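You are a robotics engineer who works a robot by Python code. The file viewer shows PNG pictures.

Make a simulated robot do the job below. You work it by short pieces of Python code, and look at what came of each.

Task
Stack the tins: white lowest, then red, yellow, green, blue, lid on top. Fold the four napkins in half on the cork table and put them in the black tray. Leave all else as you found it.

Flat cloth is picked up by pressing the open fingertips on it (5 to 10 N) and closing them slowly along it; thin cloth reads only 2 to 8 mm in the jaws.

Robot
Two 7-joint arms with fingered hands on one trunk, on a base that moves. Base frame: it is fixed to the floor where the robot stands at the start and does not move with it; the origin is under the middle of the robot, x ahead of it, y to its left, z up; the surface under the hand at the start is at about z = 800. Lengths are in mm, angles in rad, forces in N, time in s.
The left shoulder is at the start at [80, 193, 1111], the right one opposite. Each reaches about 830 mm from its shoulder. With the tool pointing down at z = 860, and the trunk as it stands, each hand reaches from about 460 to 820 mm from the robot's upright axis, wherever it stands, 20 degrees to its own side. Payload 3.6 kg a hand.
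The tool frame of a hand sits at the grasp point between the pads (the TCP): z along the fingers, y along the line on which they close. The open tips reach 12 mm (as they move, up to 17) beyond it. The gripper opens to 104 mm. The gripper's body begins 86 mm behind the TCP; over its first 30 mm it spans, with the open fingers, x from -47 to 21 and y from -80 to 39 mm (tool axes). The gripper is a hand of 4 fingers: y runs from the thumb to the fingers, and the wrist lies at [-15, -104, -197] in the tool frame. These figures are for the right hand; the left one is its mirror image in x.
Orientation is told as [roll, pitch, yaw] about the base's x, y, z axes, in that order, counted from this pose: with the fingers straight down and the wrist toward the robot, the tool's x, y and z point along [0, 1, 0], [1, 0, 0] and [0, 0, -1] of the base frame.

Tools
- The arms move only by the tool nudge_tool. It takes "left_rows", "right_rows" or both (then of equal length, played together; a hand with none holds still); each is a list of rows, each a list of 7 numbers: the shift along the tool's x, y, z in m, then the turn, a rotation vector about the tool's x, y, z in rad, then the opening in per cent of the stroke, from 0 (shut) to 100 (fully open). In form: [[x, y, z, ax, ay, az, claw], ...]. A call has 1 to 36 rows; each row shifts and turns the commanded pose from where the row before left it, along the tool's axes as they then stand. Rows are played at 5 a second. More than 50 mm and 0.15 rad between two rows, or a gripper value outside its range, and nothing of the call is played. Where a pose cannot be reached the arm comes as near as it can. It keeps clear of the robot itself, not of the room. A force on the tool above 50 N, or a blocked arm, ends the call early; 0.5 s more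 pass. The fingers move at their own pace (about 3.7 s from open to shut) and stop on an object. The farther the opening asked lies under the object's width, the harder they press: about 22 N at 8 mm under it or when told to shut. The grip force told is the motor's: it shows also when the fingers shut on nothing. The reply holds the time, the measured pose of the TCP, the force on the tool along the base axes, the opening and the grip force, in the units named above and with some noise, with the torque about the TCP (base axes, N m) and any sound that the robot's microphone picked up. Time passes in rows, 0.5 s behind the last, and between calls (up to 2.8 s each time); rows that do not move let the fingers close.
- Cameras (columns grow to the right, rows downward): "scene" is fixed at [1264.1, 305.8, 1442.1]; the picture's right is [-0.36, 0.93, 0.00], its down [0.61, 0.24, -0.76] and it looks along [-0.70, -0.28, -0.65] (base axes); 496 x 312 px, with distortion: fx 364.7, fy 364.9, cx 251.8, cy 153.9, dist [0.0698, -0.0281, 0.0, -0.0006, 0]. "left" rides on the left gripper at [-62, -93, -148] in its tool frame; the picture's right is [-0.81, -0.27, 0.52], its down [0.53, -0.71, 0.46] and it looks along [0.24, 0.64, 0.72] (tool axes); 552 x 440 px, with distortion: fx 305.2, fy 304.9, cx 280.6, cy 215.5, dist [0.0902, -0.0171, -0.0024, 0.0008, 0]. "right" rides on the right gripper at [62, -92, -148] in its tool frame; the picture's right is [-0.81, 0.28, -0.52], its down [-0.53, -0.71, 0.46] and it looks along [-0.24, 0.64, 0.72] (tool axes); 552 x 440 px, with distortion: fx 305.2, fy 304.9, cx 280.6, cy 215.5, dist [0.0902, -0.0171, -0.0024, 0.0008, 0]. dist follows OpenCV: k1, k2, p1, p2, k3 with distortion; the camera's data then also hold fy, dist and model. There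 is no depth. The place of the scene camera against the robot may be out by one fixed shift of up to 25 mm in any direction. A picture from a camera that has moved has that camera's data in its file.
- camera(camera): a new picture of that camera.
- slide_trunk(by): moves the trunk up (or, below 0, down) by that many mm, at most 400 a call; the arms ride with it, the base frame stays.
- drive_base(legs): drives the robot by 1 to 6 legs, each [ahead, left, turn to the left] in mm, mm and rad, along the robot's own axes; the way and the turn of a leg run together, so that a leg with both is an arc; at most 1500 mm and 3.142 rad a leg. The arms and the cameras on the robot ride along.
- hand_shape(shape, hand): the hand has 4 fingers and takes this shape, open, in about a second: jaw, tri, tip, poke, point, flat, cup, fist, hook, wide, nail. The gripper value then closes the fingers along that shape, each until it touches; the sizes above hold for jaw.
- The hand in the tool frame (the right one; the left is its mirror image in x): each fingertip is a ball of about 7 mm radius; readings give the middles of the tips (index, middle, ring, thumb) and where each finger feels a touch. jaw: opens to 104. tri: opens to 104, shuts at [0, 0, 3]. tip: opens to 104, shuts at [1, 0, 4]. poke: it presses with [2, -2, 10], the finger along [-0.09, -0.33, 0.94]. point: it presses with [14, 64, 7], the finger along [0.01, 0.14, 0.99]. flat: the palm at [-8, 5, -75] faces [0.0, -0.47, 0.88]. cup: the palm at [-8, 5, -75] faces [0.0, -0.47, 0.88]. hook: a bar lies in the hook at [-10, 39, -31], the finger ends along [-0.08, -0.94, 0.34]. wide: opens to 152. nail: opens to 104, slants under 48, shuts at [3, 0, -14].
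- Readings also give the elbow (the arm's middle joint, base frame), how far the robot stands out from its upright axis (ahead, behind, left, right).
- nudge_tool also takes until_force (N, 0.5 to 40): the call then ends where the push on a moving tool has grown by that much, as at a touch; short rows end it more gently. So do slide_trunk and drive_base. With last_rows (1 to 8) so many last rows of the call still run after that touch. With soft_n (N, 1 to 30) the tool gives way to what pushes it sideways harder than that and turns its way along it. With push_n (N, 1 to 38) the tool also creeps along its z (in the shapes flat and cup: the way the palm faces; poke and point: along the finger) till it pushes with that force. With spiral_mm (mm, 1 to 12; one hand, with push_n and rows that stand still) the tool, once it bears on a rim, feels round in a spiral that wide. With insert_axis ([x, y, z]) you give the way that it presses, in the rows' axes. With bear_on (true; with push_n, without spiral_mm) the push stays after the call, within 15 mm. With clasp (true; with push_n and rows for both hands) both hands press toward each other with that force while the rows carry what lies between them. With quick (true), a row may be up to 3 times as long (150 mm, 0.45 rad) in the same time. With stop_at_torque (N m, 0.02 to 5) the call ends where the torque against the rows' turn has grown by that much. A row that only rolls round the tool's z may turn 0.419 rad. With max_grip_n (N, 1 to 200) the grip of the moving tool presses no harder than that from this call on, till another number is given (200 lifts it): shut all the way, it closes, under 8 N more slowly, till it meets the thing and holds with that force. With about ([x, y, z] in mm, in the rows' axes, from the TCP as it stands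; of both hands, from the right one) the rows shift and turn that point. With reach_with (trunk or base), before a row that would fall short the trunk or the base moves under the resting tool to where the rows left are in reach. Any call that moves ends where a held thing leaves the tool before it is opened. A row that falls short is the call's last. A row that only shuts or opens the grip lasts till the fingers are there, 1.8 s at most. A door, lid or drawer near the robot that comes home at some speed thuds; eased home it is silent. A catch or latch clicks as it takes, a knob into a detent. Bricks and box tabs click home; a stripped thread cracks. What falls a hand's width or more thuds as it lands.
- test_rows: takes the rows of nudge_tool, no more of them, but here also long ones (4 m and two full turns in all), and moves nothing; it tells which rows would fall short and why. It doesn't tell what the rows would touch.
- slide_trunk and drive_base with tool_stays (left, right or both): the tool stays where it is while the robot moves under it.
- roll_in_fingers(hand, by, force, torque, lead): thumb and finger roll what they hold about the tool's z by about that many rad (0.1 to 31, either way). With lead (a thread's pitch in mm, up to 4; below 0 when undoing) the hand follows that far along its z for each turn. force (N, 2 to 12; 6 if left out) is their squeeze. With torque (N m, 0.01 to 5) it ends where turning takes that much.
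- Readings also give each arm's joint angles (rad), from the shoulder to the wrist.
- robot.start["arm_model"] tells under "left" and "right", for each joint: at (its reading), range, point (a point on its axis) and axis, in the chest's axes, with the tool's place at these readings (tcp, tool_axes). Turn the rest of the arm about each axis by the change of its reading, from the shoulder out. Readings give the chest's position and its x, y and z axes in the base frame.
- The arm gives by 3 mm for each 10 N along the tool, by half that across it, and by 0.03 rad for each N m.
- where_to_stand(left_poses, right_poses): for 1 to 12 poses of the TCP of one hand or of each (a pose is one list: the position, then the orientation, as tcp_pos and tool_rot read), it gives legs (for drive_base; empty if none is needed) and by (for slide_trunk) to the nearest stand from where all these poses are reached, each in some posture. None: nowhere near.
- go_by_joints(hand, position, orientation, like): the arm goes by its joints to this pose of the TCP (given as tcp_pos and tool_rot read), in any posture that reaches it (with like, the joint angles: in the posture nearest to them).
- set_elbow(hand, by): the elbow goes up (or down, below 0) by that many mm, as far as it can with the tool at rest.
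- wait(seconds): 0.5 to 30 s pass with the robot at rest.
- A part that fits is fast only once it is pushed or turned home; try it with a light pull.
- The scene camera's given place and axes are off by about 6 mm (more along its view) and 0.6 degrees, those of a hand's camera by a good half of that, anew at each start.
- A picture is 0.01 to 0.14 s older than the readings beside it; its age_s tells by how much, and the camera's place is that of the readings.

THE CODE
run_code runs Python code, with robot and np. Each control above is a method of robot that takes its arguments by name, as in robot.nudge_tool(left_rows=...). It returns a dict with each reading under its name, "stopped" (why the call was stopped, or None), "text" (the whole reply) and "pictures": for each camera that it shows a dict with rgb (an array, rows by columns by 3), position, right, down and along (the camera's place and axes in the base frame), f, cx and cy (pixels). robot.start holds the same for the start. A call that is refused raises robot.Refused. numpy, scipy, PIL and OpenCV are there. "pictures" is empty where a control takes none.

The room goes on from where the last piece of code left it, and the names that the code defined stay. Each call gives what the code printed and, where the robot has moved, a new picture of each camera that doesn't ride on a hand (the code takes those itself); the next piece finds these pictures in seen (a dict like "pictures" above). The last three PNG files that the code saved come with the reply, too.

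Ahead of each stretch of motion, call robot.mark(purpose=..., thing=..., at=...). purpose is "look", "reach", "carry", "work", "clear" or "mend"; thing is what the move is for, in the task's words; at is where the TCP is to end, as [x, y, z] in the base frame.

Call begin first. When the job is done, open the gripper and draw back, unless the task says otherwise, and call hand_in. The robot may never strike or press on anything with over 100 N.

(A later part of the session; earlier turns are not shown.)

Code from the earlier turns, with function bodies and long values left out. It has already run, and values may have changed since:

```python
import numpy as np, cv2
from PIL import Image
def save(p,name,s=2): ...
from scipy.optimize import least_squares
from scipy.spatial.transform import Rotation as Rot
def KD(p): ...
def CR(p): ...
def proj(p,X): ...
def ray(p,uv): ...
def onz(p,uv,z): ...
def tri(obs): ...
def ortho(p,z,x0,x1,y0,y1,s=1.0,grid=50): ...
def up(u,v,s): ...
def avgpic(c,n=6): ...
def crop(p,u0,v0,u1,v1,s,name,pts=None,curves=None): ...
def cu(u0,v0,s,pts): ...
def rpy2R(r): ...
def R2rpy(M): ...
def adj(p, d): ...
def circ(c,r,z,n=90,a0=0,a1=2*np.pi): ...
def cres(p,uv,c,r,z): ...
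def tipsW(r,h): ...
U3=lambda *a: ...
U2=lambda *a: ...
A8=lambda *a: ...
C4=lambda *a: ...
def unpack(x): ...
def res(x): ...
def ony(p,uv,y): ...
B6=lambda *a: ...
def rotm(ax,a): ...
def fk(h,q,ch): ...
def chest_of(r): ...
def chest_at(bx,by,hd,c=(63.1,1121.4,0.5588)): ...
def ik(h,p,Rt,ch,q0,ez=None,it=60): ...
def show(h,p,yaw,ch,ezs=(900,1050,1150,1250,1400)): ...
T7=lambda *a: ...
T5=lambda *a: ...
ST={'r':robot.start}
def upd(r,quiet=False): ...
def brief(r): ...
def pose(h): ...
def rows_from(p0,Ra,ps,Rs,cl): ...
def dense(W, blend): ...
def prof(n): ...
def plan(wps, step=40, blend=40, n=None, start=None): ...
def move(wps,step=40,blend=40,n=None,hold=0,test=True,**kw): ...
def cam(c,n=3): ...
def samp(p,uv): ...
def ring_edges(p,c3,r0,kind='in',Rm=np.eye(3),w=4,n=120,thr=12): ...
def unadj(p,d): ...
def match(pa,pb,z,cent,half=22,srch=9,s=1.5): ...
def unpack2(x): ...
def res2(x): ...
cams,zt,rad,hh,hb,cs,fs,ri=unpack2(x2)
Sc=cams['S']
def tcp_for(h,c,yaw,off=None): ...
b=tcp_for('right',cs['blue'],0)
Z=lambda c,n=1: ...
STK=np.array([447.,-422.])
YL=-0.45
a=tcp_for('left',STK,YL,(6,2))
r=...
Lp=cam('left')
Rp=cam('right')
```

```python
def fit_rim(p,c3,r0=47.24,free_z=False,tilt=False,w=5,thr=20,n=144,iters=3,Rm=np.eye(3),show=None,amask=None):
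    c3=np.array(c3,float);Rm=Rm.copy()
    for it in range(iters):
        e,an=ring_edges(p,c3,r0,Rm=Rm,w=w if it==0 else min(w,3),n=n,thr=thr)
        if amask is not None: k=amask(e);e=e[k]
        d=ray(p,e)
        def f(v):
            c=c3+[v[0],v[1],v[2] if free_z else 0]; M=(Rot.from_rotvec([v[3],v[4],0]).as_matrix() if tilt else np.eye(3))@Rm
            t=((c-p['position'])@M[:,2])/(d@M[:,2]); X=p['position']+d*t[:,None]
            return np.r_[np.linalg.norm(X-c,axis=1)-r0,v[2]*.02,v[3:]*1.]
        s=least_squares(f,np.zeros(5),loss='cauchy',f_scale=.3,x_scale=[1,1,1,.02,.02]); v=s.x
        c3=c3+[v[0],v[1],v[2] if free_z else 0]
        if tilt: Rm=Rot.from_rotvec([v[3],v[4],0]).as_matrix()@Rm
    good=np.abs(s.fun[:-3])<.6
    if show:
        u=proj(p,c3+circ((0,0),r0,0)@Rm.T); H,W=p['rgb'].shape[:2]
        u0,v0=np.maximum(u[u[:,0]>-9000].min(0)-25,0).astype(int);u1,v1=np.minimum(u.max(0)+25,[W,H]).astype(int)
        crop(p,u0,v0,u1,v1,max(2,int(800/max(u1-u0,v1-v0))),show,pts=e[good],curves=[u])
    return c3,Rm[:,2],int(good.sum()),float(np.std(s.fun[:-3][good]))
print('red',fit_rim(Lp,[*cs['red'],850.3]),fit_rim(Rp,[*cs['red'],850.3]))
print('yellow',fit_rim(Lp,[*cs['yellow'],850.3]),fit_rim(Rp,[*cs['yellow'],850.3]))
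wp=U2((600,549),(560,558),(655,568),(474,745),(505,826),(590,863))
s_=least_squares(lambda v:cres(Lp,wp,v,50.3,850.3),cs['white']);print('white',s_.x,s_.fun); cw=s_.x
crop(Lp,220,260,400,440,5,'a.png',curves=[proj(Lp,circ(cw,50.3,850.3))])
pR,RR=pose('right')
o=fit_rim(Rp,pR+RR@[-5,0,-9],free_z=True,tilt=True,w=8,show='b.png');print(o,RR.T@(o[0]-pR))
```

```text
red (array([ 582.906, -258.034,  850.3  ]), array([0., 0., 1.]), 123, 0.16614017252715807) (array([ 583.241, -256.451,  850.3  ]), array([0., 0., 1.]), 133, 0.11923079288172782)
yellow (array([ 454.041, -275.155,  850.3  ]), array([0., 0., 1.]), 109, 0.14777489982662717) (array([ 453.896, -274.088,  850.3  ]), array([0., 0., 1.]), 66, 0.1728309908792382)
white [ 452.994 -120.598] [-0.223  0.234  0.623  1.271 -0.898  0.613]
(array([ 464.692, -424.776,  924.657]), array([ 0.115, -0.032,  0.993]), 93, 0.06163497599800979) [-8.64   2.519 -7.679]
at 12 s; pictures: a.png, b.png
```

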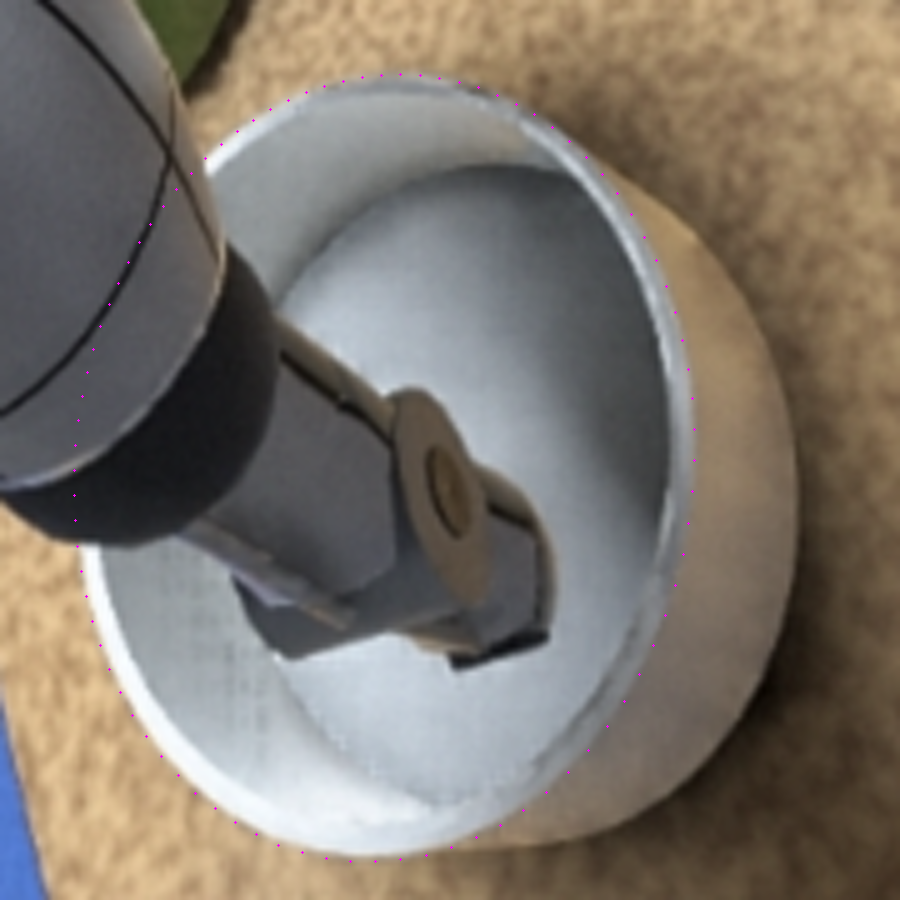

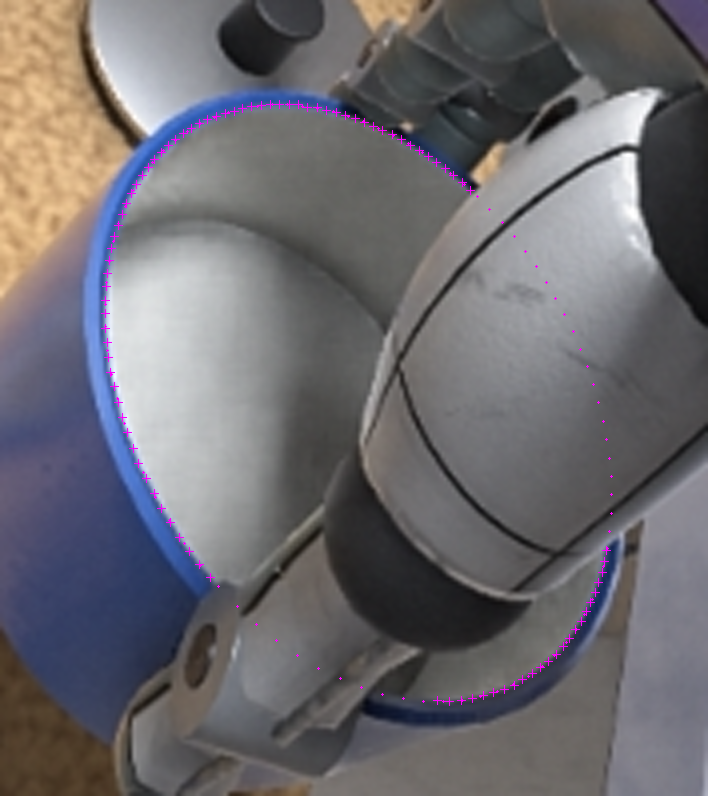

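```python
cs['white']=cw+[0.2,1.2]
a=tcp_for('left',cs['white'],-0.3,(7,1))
robot.mark(purpose='mend',thing='white tin',at=[*a,843])
r=move({'left':[([*a,900],-0.3,82),([*a,843],-0.3,82)]},n=11,blend=15)
print(r['left_fingertips'],r['right_fingertips'])
r=upd(robot.nudge_tool(left_rows=Z(55,3),max_grip_n=12))
print(r['left_fingertips'],r['right_fingertips'])
Lp=cam('left');Rp=cam('right')
pR,RR=pose('right')
o=fit_rim(Rp,pR+RR@[-8.6,2.5,-7.7],free_z=True,tilt=True,w=8);print(o,RR.T@(o[0]-pR))
crop(Lp,100,150,420,440,3,'a.png',curves=[proj(Lp,circ(cs['white'],50.3,850.3))])
```

```text
t 14.8 stopped: None | base [2.7, -232.9, -0.002] chest [17.6, -232.5, 1275.6] out [540.0, 260.0, 460.0, 430.0]
  l [450.5, -125.0, 843.3] [0.0, -0.004, -0.304] F [0.2, 0.0, 0.1] w 123.9 g 0.0 elb [225.0, 165.0, 1126.0]
  r [461.8, -415.6, 917.3] [0.002, 0.002, 0.03] F [-0.3, 0.1, -1.3] w 93.8 g 11.8 elb [133.0, -591.0, 1022.0]
   + right_touch : [[5.6, 47.3, -2.0], [-11.7, 49.3, 4.1], [-26.4, 47.1, 0.4], [-0.2, -48.0, -9.9]]
   + left joints allow a turn about the tool's z of : [0.698, -2.269]
[[-6.6, 69.2, -3.0], [11.8, 68.9, -2.3], [27.4, 69.7, -6.3], [0.4, -69.4, -4.0]] [[7.1, 54.4, 4.4], [-10.5, 53.9, 3.3], [-27.0, 52.6, 0.9], [-0.8, -56.4, 2.2]]
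t 16.4 stopped: None | base [2.7, -232.9, -0.002] chest [17.6, -232.6, 1275.6] out [540.0, 260.0, 460.0, 430.0]
  l [450.6, -124.8, 843.7] [0.0, -0.004, -0.302] F [0.1, -0.2, 1.2] w 98.3 g 11.9 elb [225.0, 165.0, 1126.0]
  r [461.7, -415.7, 917.2] [0.002, 0.002, 0.03] F [-0.3, -0.1, -1.5] w 94.1 g 12.1 elb [133.0, -591.0, 1022.0]
   + left_mean force : [0.15, 0.02, 0.56]
   + left_touch : [[-5.1, 46.1, -0.3], [10.8, 46.4, 4.4], [26.3, 43.0, -0.1], [-1.3, -50.9, -5.8]]
   + right_mean force : [-0.27, 0.07, -1.24]
   + right_touch : [[6.3, 48.4, -2.2], [-10.4, 49.2, 4.5], [-25.9, 46.2, -0.3], [0.1, -47.7, -10.5]]
   + left joints allow a turn about the tool's z of : [0.698, -2.269]
[[-6.0, 51.0, 3.5], [9.8, 53.1, 3.9], [27.7, 48.1, -0.8], [-0.4, -59.0, 2.0]] [[5.4, 53.4, 4.9], [-10.5, 53.9, 3.3], [-28.8, 51.2, 1.1], [-0.8, -56.4, 2.2]]
(array([ 464.315, -424.574,  924.743]), array([ 0.121, -0.036,  0.992]), 92, 0.06626781450731156) [-8.933  2.333 -7.566]
at 16 s; pictures: scene, a.png
```

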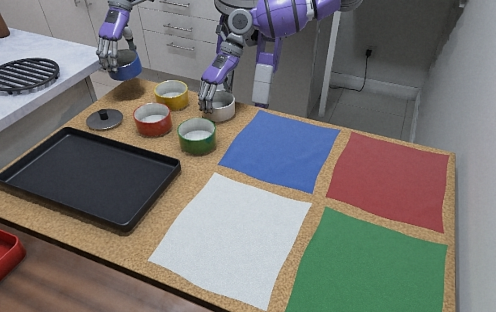

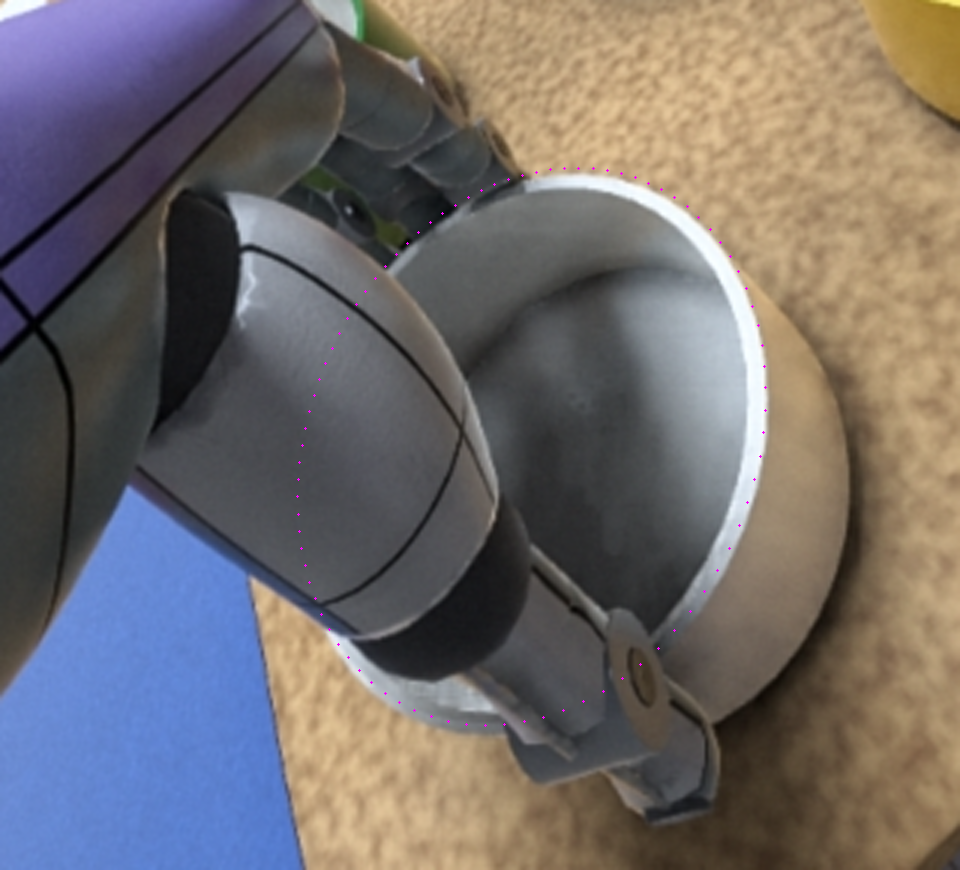

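```python
Image.fromarray(ortho(Sc,897,300,900,-1050,-400,1.5)).save('a.png')
```

```text
at 16 s; pictures: a.png
```

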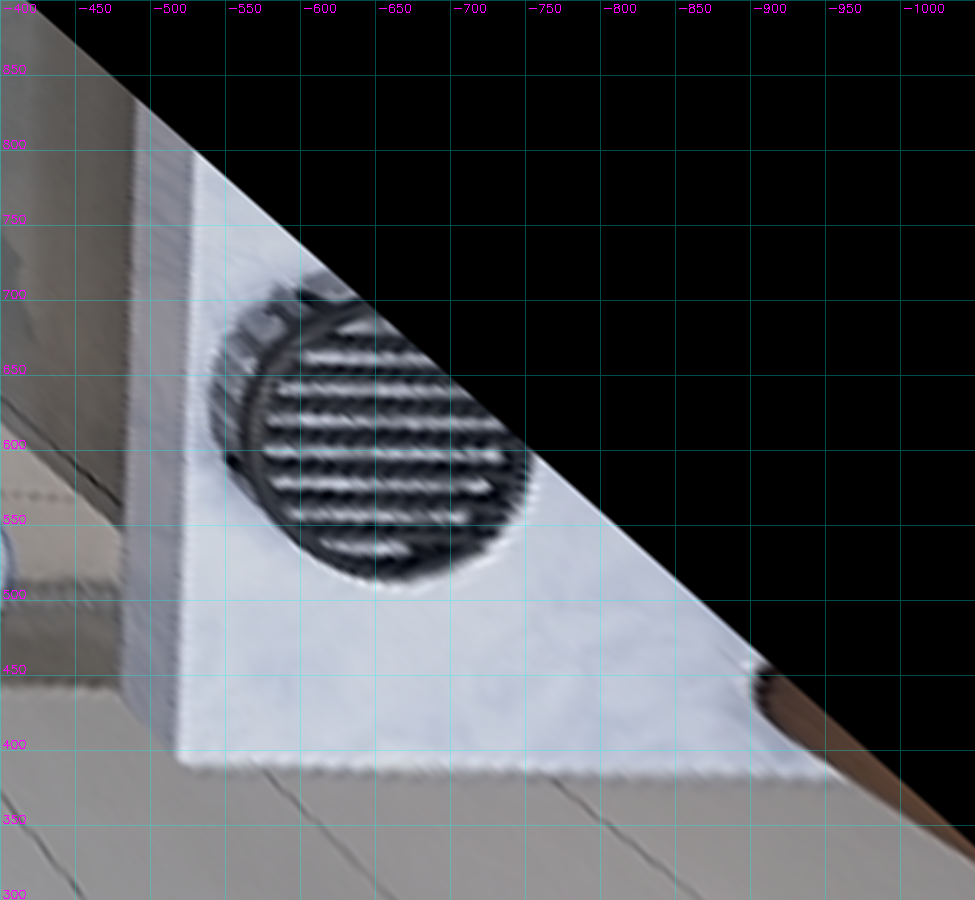

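```python
robot.mark(purpose='carry',thing='white tin',at=[449,-426,843])
r=move({'left':[([450.6,-124.8,915],-0.3,55)],
        'right':[([461,-420,978],0.05,55),([455,-660,966],0.3,55)]},step=32,blend=30)
print(r['left_fingertips'],r['right_fingertips'])
Lp=cam('left');Rp=cam('right')
def inhand(h,p,g=None,show=None,**k):
    pp,Rr=pose(h); g=np.array([7 if h=='left' else -8,0,-7.]) if g is None else np.array(g)
    o=fit_rim(p,pp+Rr@g,free_z=True,tilt=True,w=8,show=show,**k); c=Rr.T@(o[0]-pp); n=Rr.T@o[1]
    print('in hand',h,c,n,o[2:]); return c,n
inhand('right',Rp,[-8.9,2.3,-7.6])
pL,RL=pose('left')
crop(Lp,100,150,420,440,3,'a.png',curves=[proj(Lp,circ((pL+RL@[7,-2,0])[:2],50.3,pL[2]+6.6))]);save(Rp,'b.png')
```

```text
t 19.0 stopped: None | base [2.7, -232.9, -0.002] chest [17.7, -232.7, 1275.6] out [530.0, 260.0, 480.0, 550.0]
  l [450.5, -125.5, 914.2] [0.0, -0.004, -0.302] F [-0.1, 0.1, -1.4] w 97.6 g 12.2 elb [230.0, 178.0, 1154.0]
  r [454.8, -660.5, 966.1] [0.0, -0.002, 0.298] F [0.0, -0.1, -1.1] w 95.9 g 12.0 elb [73.0, -697.0, 1118.0]
   + left_touch : [[-5.6, 46.9, -1.1], [10.8, 46.9, 4.3], [26.4, 43.2, -0.3], [-1.4, -50.6, -6.6]]
   + right_touch : [[5.0, 47.3, -0.9], [-11.0, 48.9, 3.8], [-24.7, 47.2, 0.2], [-0.3, -48.5, -8.9]]
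   + left joints allow a turn about the tool's z of : [3.665, -2.094]
   + right joints allow a turn about the tool's z of : [1.745, -2.618]
[[-6.0, 51.0, 3.5], [9.8, 53.1, 3.9], [26.6, 47.3, 0.5], [-0.4, -59.0, 2.0]] [[6.4, 55.1, 4.4], [-11.5, 53.8, 4.7], [-27.0, 52.2, 0.3], [0.0, -55.8, 2.2]]
in hand right [-8.769  2.146 -6.997] [-0.009  0.126 -0.992] (89, 0.09730155236646923)
at 19 s; pictures: scene, a.png, b.png
```

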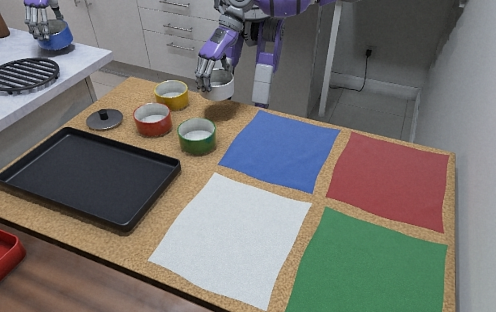

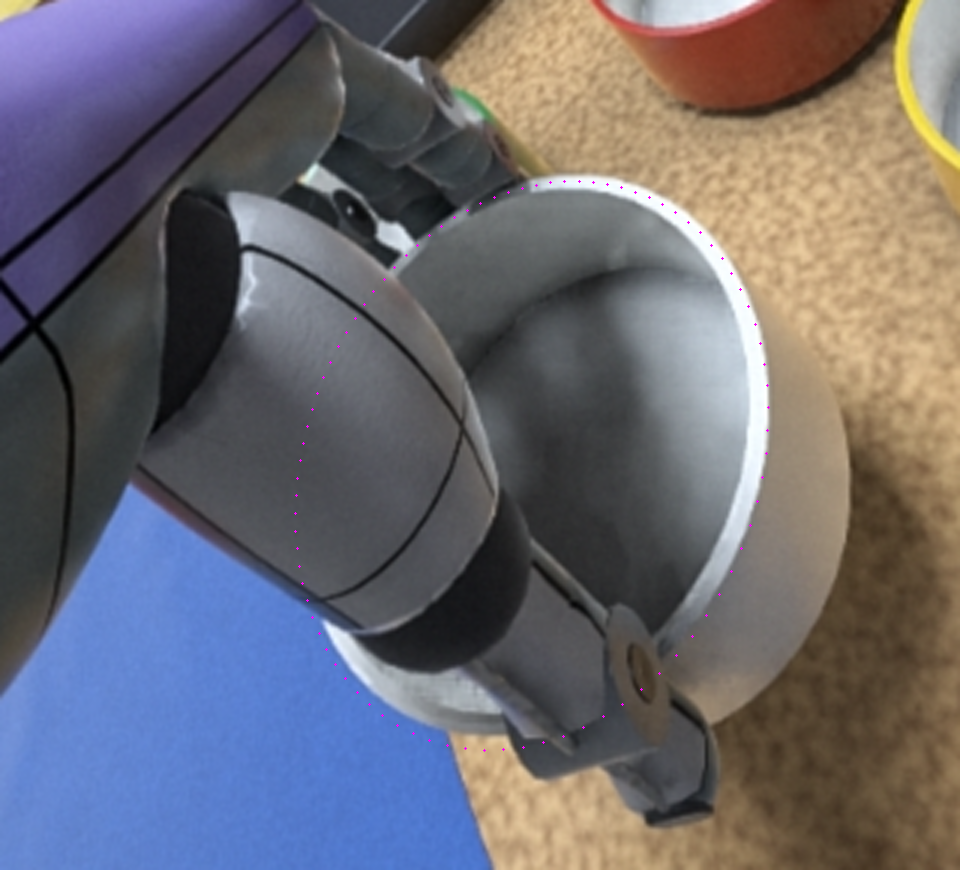

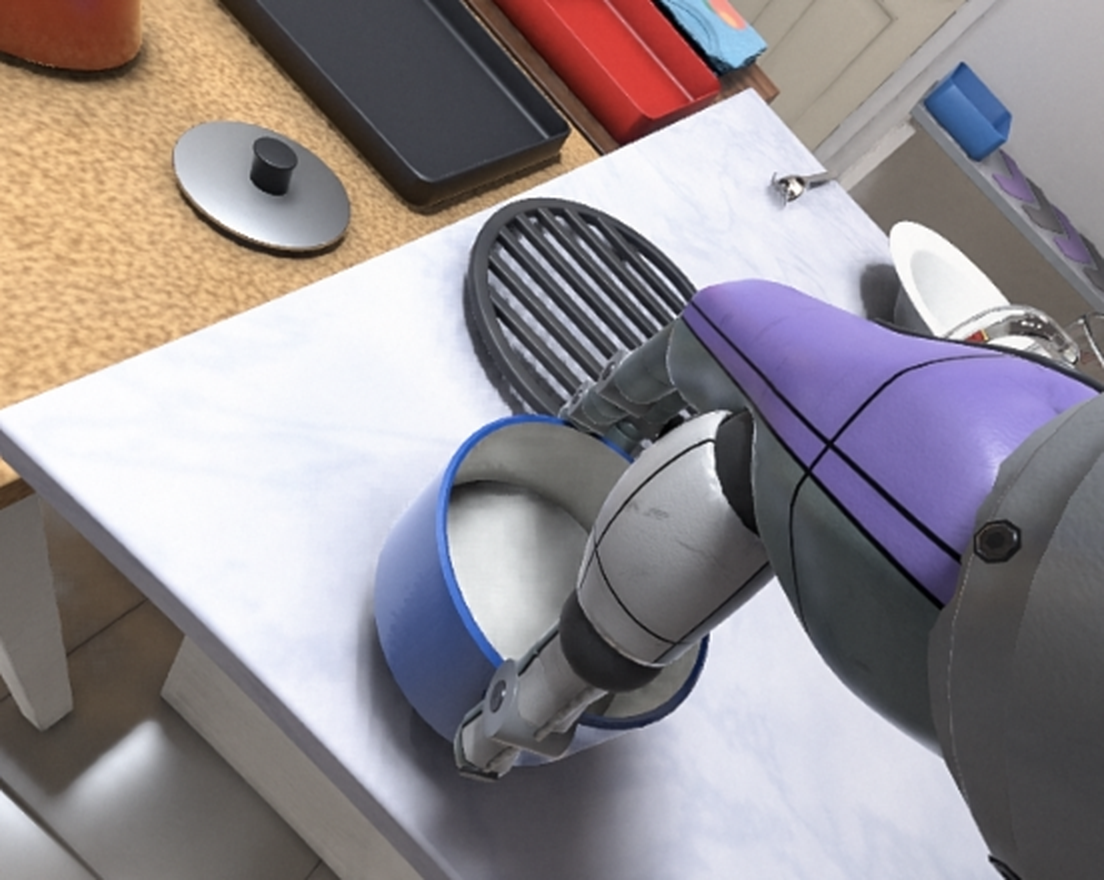

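```python
a=tcp_for('left',STK,YL,(6.5,-1))
robot.mark(purpose='carry',thing='white tin',at=[*a,843])
r=move({'left':[([*a,915],YL,55),([*a,849],YL,55)]},step=40,blend=35)
def down(h,dist,claw,f=3,stepmm=2,**kw):
    p,Rr=pose(h); n=int(np.ceil(dist/stepmm)); v=Rr.T@np.array([0,0,-dist/n/1000])
    return upd(robot.nudge_tool(**{h+'_rows':[[*map(float,v),0,0,0,claw]]*n},until_force=f,**kw))
r=down('left',10,55,2.5)
```

```text
t 21.6 stopped: None | base [2.7, -232.9, -0.002] chest [17.8, -232.7, 1275.3] out [530.0, 260.0, 260.0, 550.0]
  l [445.6, -428.2, 848.8] [0.002, 0.009, -0.443] F [0.1, -0.1, -1.3] w 90.6 g 12.1 elb [292.0, -93.0, 1095.0]
  r [454.8, -660.2, 966.3] [-0.002, 0.0, 0.297] F [-0.5, -0.1, -1.3] w 95.9 g 11.6 elb [73.0, -697.0, 1118.0]
   + left_touch : [[-5.6, 46.0, -1.7], [10.6, 46.2, 4.4], [26.4, 43.0, -0.1], [-1.1, -50.9, -7.2]]
   + right_touch : [[5.2, 47.9, -1.1], [-11.4, 48.9, 3.5], [-25.6, 45.7, -0.3], [-0.2, -47.0, -9.4]]
   + left joints allow a turn about the tool's z of : [1.571, -0.873]
t 23.0 stopped: stopped in row 4 (left hand): the force on the tool changed by as much as was asked; the commanded pose now lies on the row's line, as far along as the tool got | base [2.7, -232.9, -0.002] chest [17.7, -232.6, 1275.3] out [530.0, 260.0, 260.0, 550.0]
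  l [445.8, -428.3, 844.0] [0.0, 0.007, -0.443] F [0.0, 0.2, 0.5] w 90.6 g 12.2 elb [290.0, -94.0, 1093.0]
  r [454.6, -660.0, 966.1] [0.0, 0.0, 0.297] F [-0.4, 0.0, -1.3] w 95.9 g 12.4 elb [73.0, -697.0, 1118.0]
   + left_touch : [[-6.7, 46.2, -0.7], [10.8, 47.0, 4.1], [26.1, 43.1, 0.0], [0.1, -50.2, -6.9]]
   + right_touch : [[5.1, 47.8, -1.2], [-10.9, 48.4, 3.2], [-25.7, 46.4, -0.2], [-0.4, -47.9, -8.2]]
   + left joints allow a turn about the tool's z of : [1.571, -0.873]
   + stopped in row 4 (left hand) : the force on the tool changed by as much as was asked; the commanded pose now lies on the row's line, as far along as the tool got
at 23 s; pictures: scene
```

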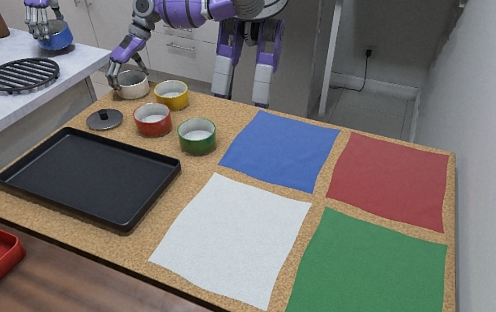

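```python
pL,RL=pose('left')
robot.mark(purpose='clear',thing='white tin',at=[pL[0],pL[1],885])
upd(robot.nudge_tool(left_rows=Z(80,1)),True); print(ST['r']['left_grip_width'])
Lw0=cam('left')
cs['red']=np.array([582.9,-257.8]); a=tcp_for('left',cs['red'],-0.6,(6.5,-1.5))
robot.mark(purpose='reach',thing='red tin',at=[*a,843])
r=move({'left':[([pL[0],pL[1],892],YL,82),([*a,892],-0.6,82),([*a,843],-0.6,82)]},step=38,blend=22)
Lp=cam('left')
crop(Lw0,100,150,420,440,3,'a.png',curves=[proj(Lw0,circ(STK,50.3,850.3))]); crop(Lp,0,0,552,440,2,'b.png',curves=[proj(Lp,circ(STK,50.3,850.3))])
print(fit_rim(Lp,[*cs['red'],850.3]))
```

```text
122.1
t 27.1 stopped: None | base [2.7, -232.9, -0.002] chest [18.1, -232.5, 1274.8] out [670.0, 260.0, 310.0, 550.0]
  l [581.5, -263.2, 842.7] [-0.002, -0.002, -0.602] F [0.2, -0.1, -0.3] w 124.6 g 0.1 elb [311.0, 8.0, 1124.0]
  r [454.8, -659.9, 966.4] [-0.002, -0.002, 0.297] F [0.0, 0.0, -1.4] w 95.9 g 12.0 elb [73.0, -697.0, 1118.0]
   + right_touch : [[5.0, 48.5, -0.9], [-10.8, 49.0, 3.8], [-26.1, 45.9, 0.6], [-0.3, -47.8, -8.7]]
   + left joints allow a turn about the tool's z of : [0.175, -1.396]
(array([ 583.684, -255.801,  850.3  ]), array([0., 0., 1.]), 44, 0.08570883689808013)
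at 27 s; pictures: scene, a.png, b.png
```

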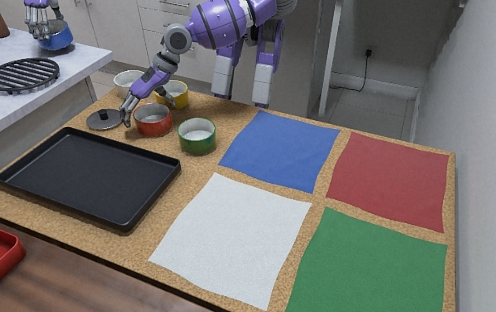

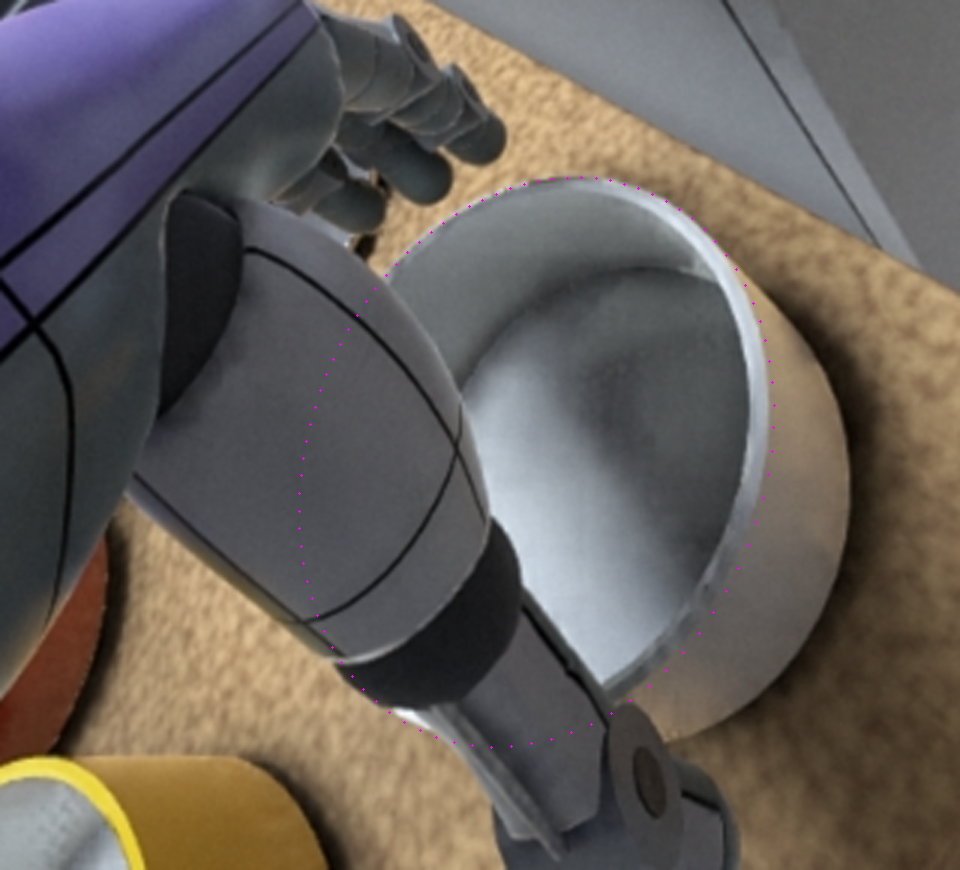

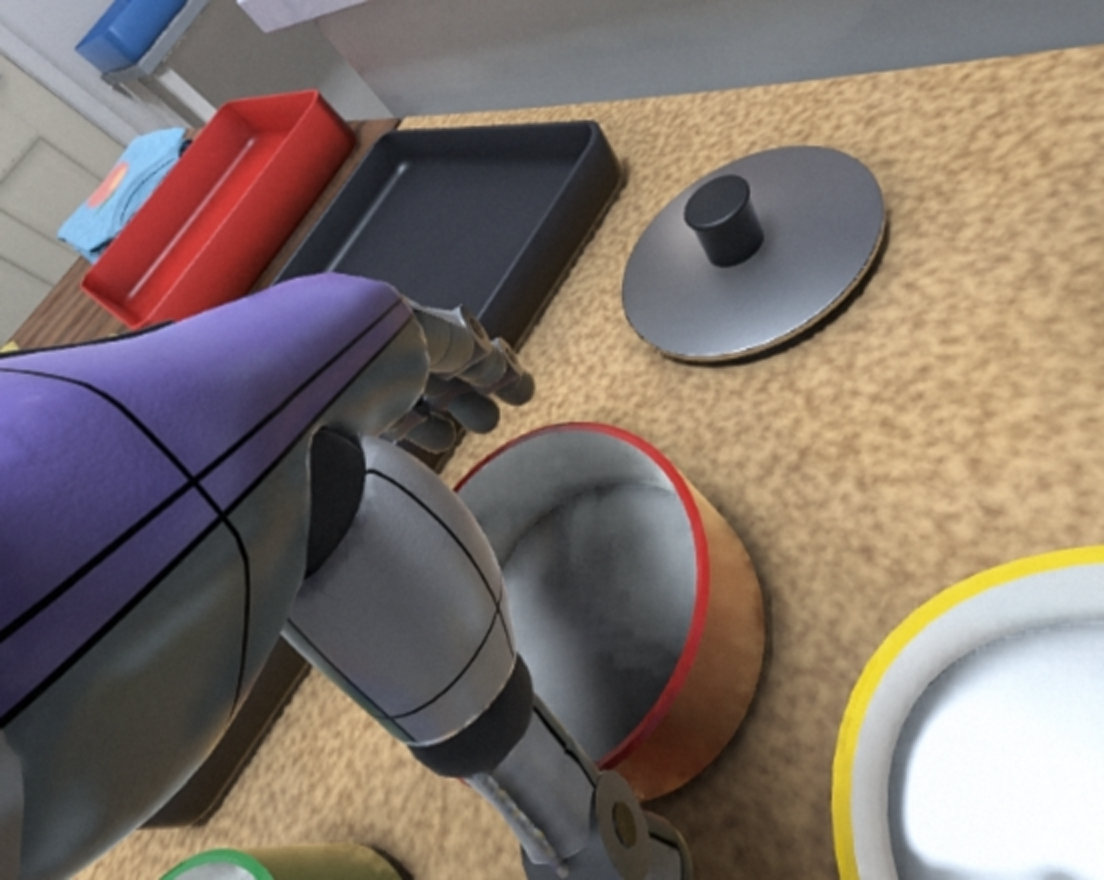

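```python
wp=cu(100,150,3,[(578,177),(680,213),(770,410),(738,555),(660,670),(450,222),(392,275),(735,275),(410,722)])
s_=least_squares(lambda v:cres(Lw0,wp,v,50.3,850.3),STK);print('white',s_.x,s_.fun); cw=s_.x
r=upd(robot.nudge_tool(left_rows=Z(55,3),max_grip_n=12))
assert all(t is not None for t in [r['left_touch'][k] for k in (0,1,3)])
Lp=cam('left'); pL,RL=pose('left'); o=fit_rim(Lp,[583.7,-255.8,850.3]); g0=RL.T@(o[0]-pL); print(o,g0); g0f=inhand('left',Lp,g0)
a=tcp_for('left',cw,YL,g0)
robot.mark(purpose='carry',thing='red tin',at=[*a,888])
r=move({'left':[([pL[0],pL[1],862],-0.6,55)]},n=3)
r=move({'left':[([pL[0],pL[1],918],-0.6,55),([*a,918],YL,55),([*a,904],YL,55)]},step=35,blend=25)
Lp=cam('left'); g1=inhand('left',Lp,g0,show='a.png')
crop(Lp,180,150,460,440,3,'b.png',curves=[proj(Lp,circ(cw,50.3,850.3))])
```

```text
white [ 447.503 -421.733] [-0.131  0.413  0.018  0.575  0.312  1.5    1.99   0.32   1.024]
t 28.6 stopped: None | base [2.7, -232.9, -0.002] chest [18.0, -232.7, 1274.9] out [660.0, 260.0, 310.0, 550.0]
  l [581.6, -264.0, 844.0] [-0.002, -0.005, -0.602] F [1.2, -0.6, 2.4] w 96.2 g 11.6 elb [311.0, 8.0, 1124.0]
  r [454.6, -660.1, 966.1] [0.0, 0.0, 0.297] F [-0.1, 0.0, -1.5] w 95.9 g 11.7 elb [73.0, -697.0, 1118.0]
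   + left_mean force : [0.08, -0.08, 0.78]
   + left_touch : [[-5.5, 46.7, -5.4], [9.2, 49.0, 4.4], [24.6, 45.8, 0.0], [-0.4, -49.2, -6.1]]
   + right_mean force : [-0.03, -0.1, -1.38]
   + right_touch : [[5.3, 47.6, -0.9], [-11.1, 49.9, 4.4], [-26.4, 46.5, 0.0], [0.3, -48.2, -9.1]]
   + left joints allow a turn about the tool's z of : [0.175, -1.396]
(array([ 587.262, -258.202,  850.3  ]), array([0., 0., 1.]), 70, 0.0956160558338268) [ 7.972  1.415 -6.309]
in hand left [ 8.066  1.677 -6.03 ] [-0.007  0.008 -1.   ] (70, 0.0674449930912292)
t 29.5 stopped: None | base [2.7, -232.9, -0.002] chest [18.2, -232.6, 1274.8] out [660.0, 260.0, 320.0, 550.0]
  l [581.1, -263.5, 861.1] [0.0, -0.003, -0.602] F [0.2, 0.1, -1.5] w 95.5 g 12.2 elb [313.0, 15.0, 1131.0]
  r [454.8, -660.0, 966.3] [0.0, -0.002, 0.297] F [0.1, 0.0, -1.3] w 95.9 g 12.0 elb [73.0, -697.0, 1118.0]
   + left_touch : [[-5.9, 47.4, -5.6], [10.5, 48.9, 3.6], [26.3, 46.3, -0.1], [0.0, -48.5, -5.1]]
   + right_touch : [[4.5, 47.9, -0.4], [-11.8, 49.2, 4.4], [-25.3, 46.7, -0.2], [-0.2, -48.4, -8.5]]
   + left joints allow a turn about the tool's z of : [0.873, -1.571]
t 31.9 stopped: None | base [2.7, -232.9, -0.002] chest [17.8, -232.6, 1275.5] out [530.0, 260.0, 260.0, 550.0]
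  l [442.7, -429.0, 903.6] [0.003, 0.005, -0.45] F [0.2, 0.0, -1.1] w 94.8 g 12.1 elb [309.0, -86.0, 1122.0]
  r [454.8, -660.0, 966.1] [-0.002, 0.0, 0.297] F [-0.2, -0.1, -1.2] w 95.5 g 12.3 elb [73.0, -697.0, 1118.0]
   + left_touch : [[-6.9, 48.1, -4.6], [9.8, 50.2, 3.2], [24.5, 45.6, 0.4], [-1.3, -49.1, -5.4]]
   + right_touch : [[4.6, 48.2, -1.5], [-10.6, 49.5, 4.0], [-24.6, 46.3, 0.3], [-0.4, -48.1, -9.0]]
   + left joints allow a turn about the tool's z of : [1.745, -0.873]
in hand left [ 7.898  1.966 -5.848] [ 0.02  -0.014 -1.   ] (58, 0.0652390461979038)
at 32 s; pictures: scene, a.png, b.png
```

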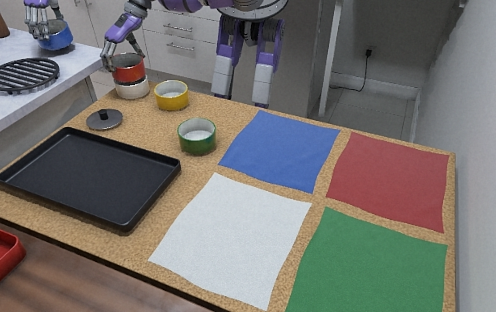

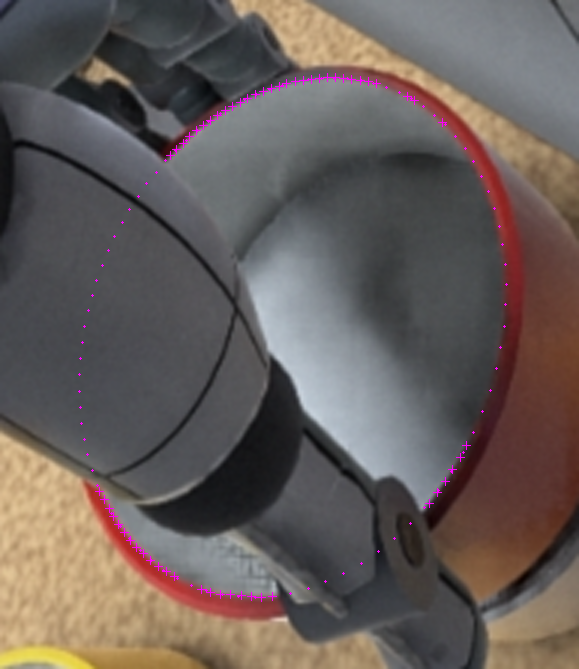

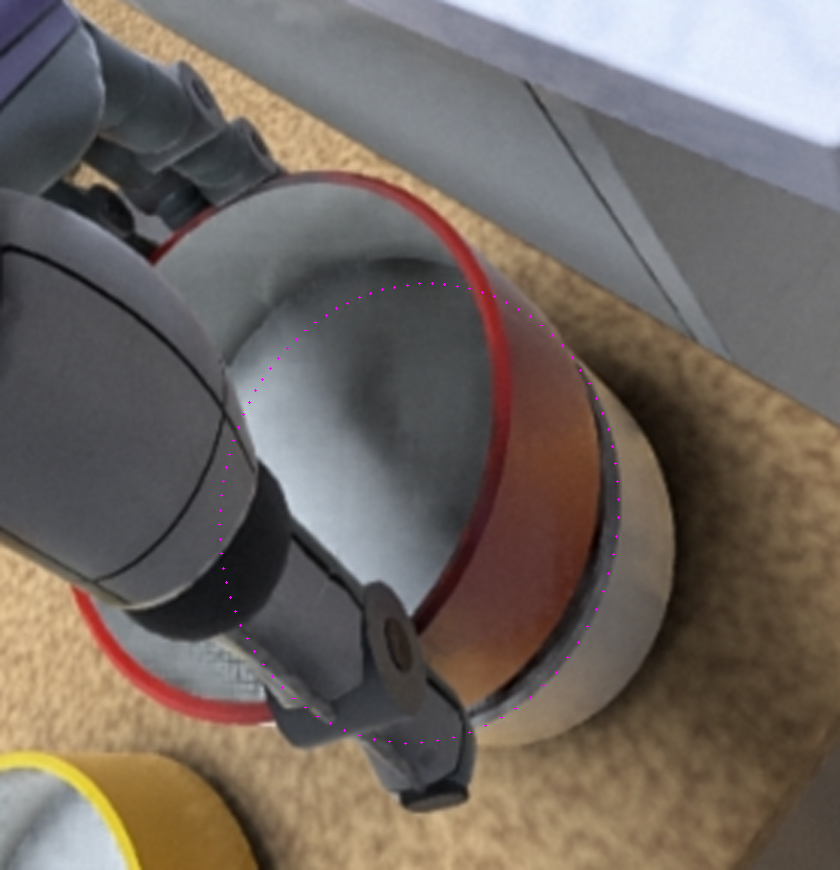

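```python
def lower_to(h,xy,z1,z2,claw,f=4,stepmm=2):
    p,Rr=pose(h); ps=[np.r_[xy,z1]]; n=int(np.ceil((z1-z2)/stepmm)); ps+=[np.r_[xy,z] for z in np.linspace(z1,z2,n+1)[1:]]
    return upd(robot.nudge_tool(**{h+'_rows':rows_from(p,Rr,ps,[Rr]*len(ps),[claw]*len(ps))},until_force=f))
pL,RL=pose('left'); bc=pL+RL@(g1[0]-25*g1[1]); print('red axis low',bc,cw)
xy=pL[:2]+(cw-bc[:2])
robot.mark(purpose='carry',thing='red tin',at=[*xy,888])
r=lower_to('left',xy,900,882,55,4)
Lp=cam('left'); pL,RL=pose('left'); g2=inhand('left',Lp,g1[0]); print(pL+RL@g2[0],RL@g2[1])
crop(Lp,180,150,460,440,3,'b.png',curves=[proj(Lp,circ(cw,50.3,850.3))])
Sp=cam('scene',6); crop(Sp,90,30,190,120,8,'a.png')
```

```text
red axis low [ 447.932 -423.249  884.466] [ 447.503 -421.733]
t 34.4 stopped: stopped in row 10 (left hand): the force on the tool changed by as much as was asked; the commanded pose now lies on the row's line, as far along as the tool got | base [2.7, -232.9, -0.002] chest [17.7, -232.6, 1275.5] out [530.0, 260.0, 260.0, 550.0]
  l [443.1, -428.0, 887.3] [0.003, 0.004, -0.452] F [0.1, 0.0, -0.6] w 92.4 g 12.4 elb [305.0, -86.0, 1113.0]
  r [454.7, -660.0, 966.1] [0.0, 0.0, 0.297] F [-0.5, 0.1, -1.3] w 95.5 g 11.0 elb [73.0, -697.0, 1118.0]
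   + left_touch : [[-6.6, 46.7, -5.0], [10.0, 48.4, 3.5], [26.2, 46.5, 1.0], [-0.5, -49.1, -7.4]]
   + right_touch : [[5.1, 48.2, -0.5], [-10.8, 47.9, 3.4], [-24.7, 46.6, -0.6], [-0.3, -48.4, -9.4]]
   + left joints allow a turn about the tool's z of : [1.745, -0.873]
   + stopped in row 10 (left hand) : the force on the tool changed by as much as was asked; the commanded pose now lies on the row's line, as far along as the tool got
in hand left [ 8.2    1.662 -7.078] [-0.005 -0.002 -1.   ] (63, 0.0760898638184082)
[ 448.193 -421.381  894.396] [-0.002 -0.008  1.   ]
at 34 s; pictures: scene, b.png, a.png
```

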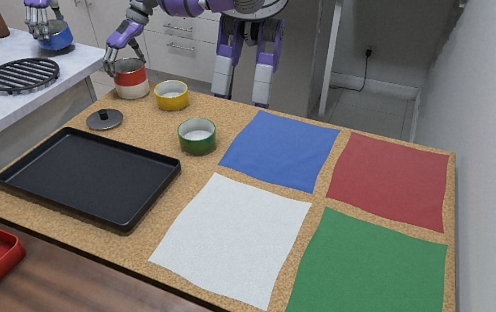

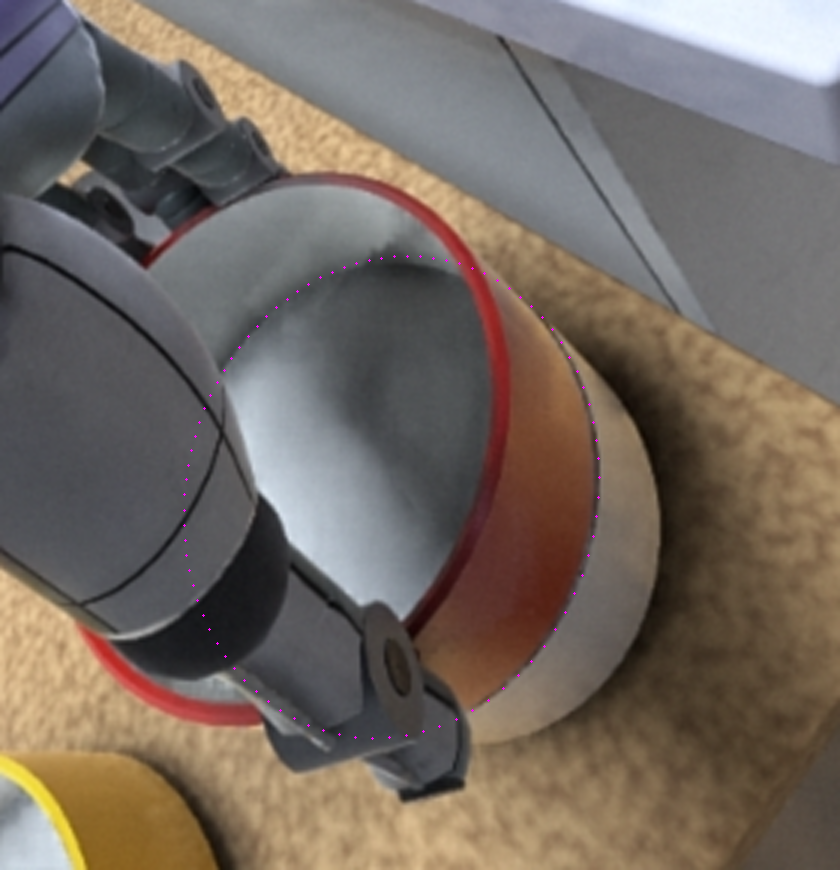

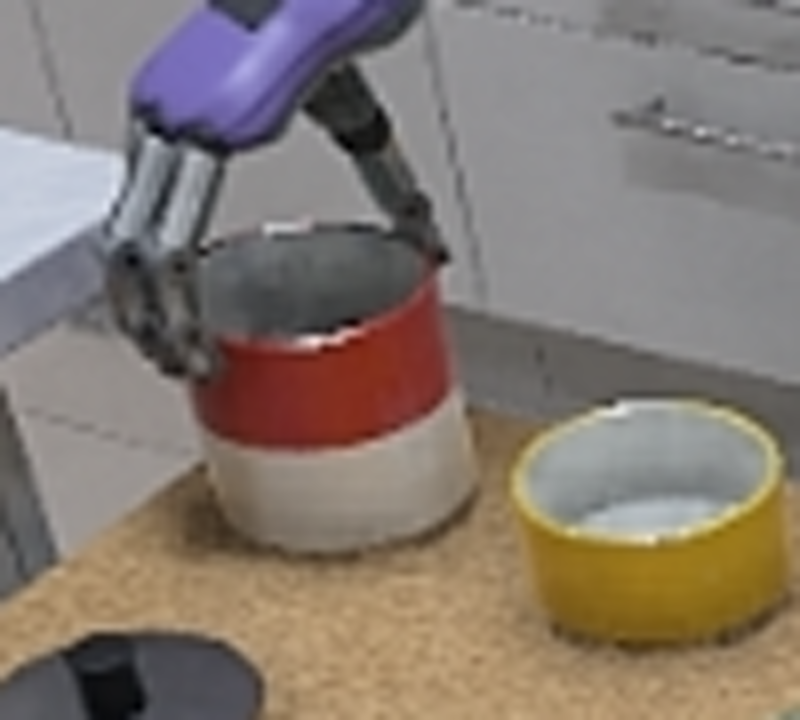

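```python
def release_and_go(nxt,c,yaw,last,rimz):
    pL,RL=pose('left')
    robot.mark(purpose='clear',thing=last+' tin',at=[pL[0],pL[1],pL[2]+45])
    upd(robot.nudge_tool(left_rows=Z(80,1)),True)
    Lq=cam('left'); o=fit_rim(Lq,[*STK,rimz],free_z=True,tilt=True); o2=fit_rim(Lq,[*STK,rimz]); print('top rim after release',o,o2)
    a=tcp_for('left',c,yaw,(6.5,0))
    robot.mark(purpose='reach',thing=nxt+' tin',at=[*a,843])
    zt_=pL[2]+48
    r=move({'left':[([pL[0],pL[1],zt_],YL,82),([*(0.35*pL[:2]+0.65*a),zt_],0.5*(YL+yaw),82),([*a,900],yaw,82),([*a,843],yaw,82)]},step=38,blend=22)
    Lq=cam('left'); print(nxt,fit_rim(Lq,[*c,850.3])); save(Lq,'a.png')
    return o2[0]
top=release_and_go('yellow',np.array([454.2,-274.0]),-0.25,'red',894.4)
```

```text
top rim after release (array([ 447.605, -420.647,  893.446]), array([-0.007,  0.001,  1.   ]), 55, 0.058740532297980735) (array([ 447.039, -420.506,  894.4  ]), array([0., 0., 1.]), 54, 0.06906465122596869)
t 38.2 stopped: None | base [2.7, -232.9, -0.002] chest [17.8, -232.6, 1275.3] out [540.0, 260.0, 320.0, 550.0]
  l [451.5, -279.9, 843.0] [0.0, 0.003, -0.244] F [0.0, 0.0, 0.2] w 124.2 g 0.2 elb [283.0, 36.0, 1091.0]
  r [454.7, -660.0, 966.4] [-0.002, -0.002, 0.297] F [-0.3, -0.1, -1.3] w 95.5 g 12.5 elb [73.0, -697.0, 1118.0]
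   + right_touch : [[5.1, 48.6, -1.1], [-10.9, 48.1, 4.5], [-25.1, 46.2, 0.1], [-0.7, -47.8, -9.7]]
   + left joints allow a turn about the tool's z of : [0.873, -2.094]
yellow (array([ 452.84 , -273.185,  850.3  ]), array([0., 0., 1.]), 33, 0.16282246015227442)
at 38 s; pictures: scene, a.png
```

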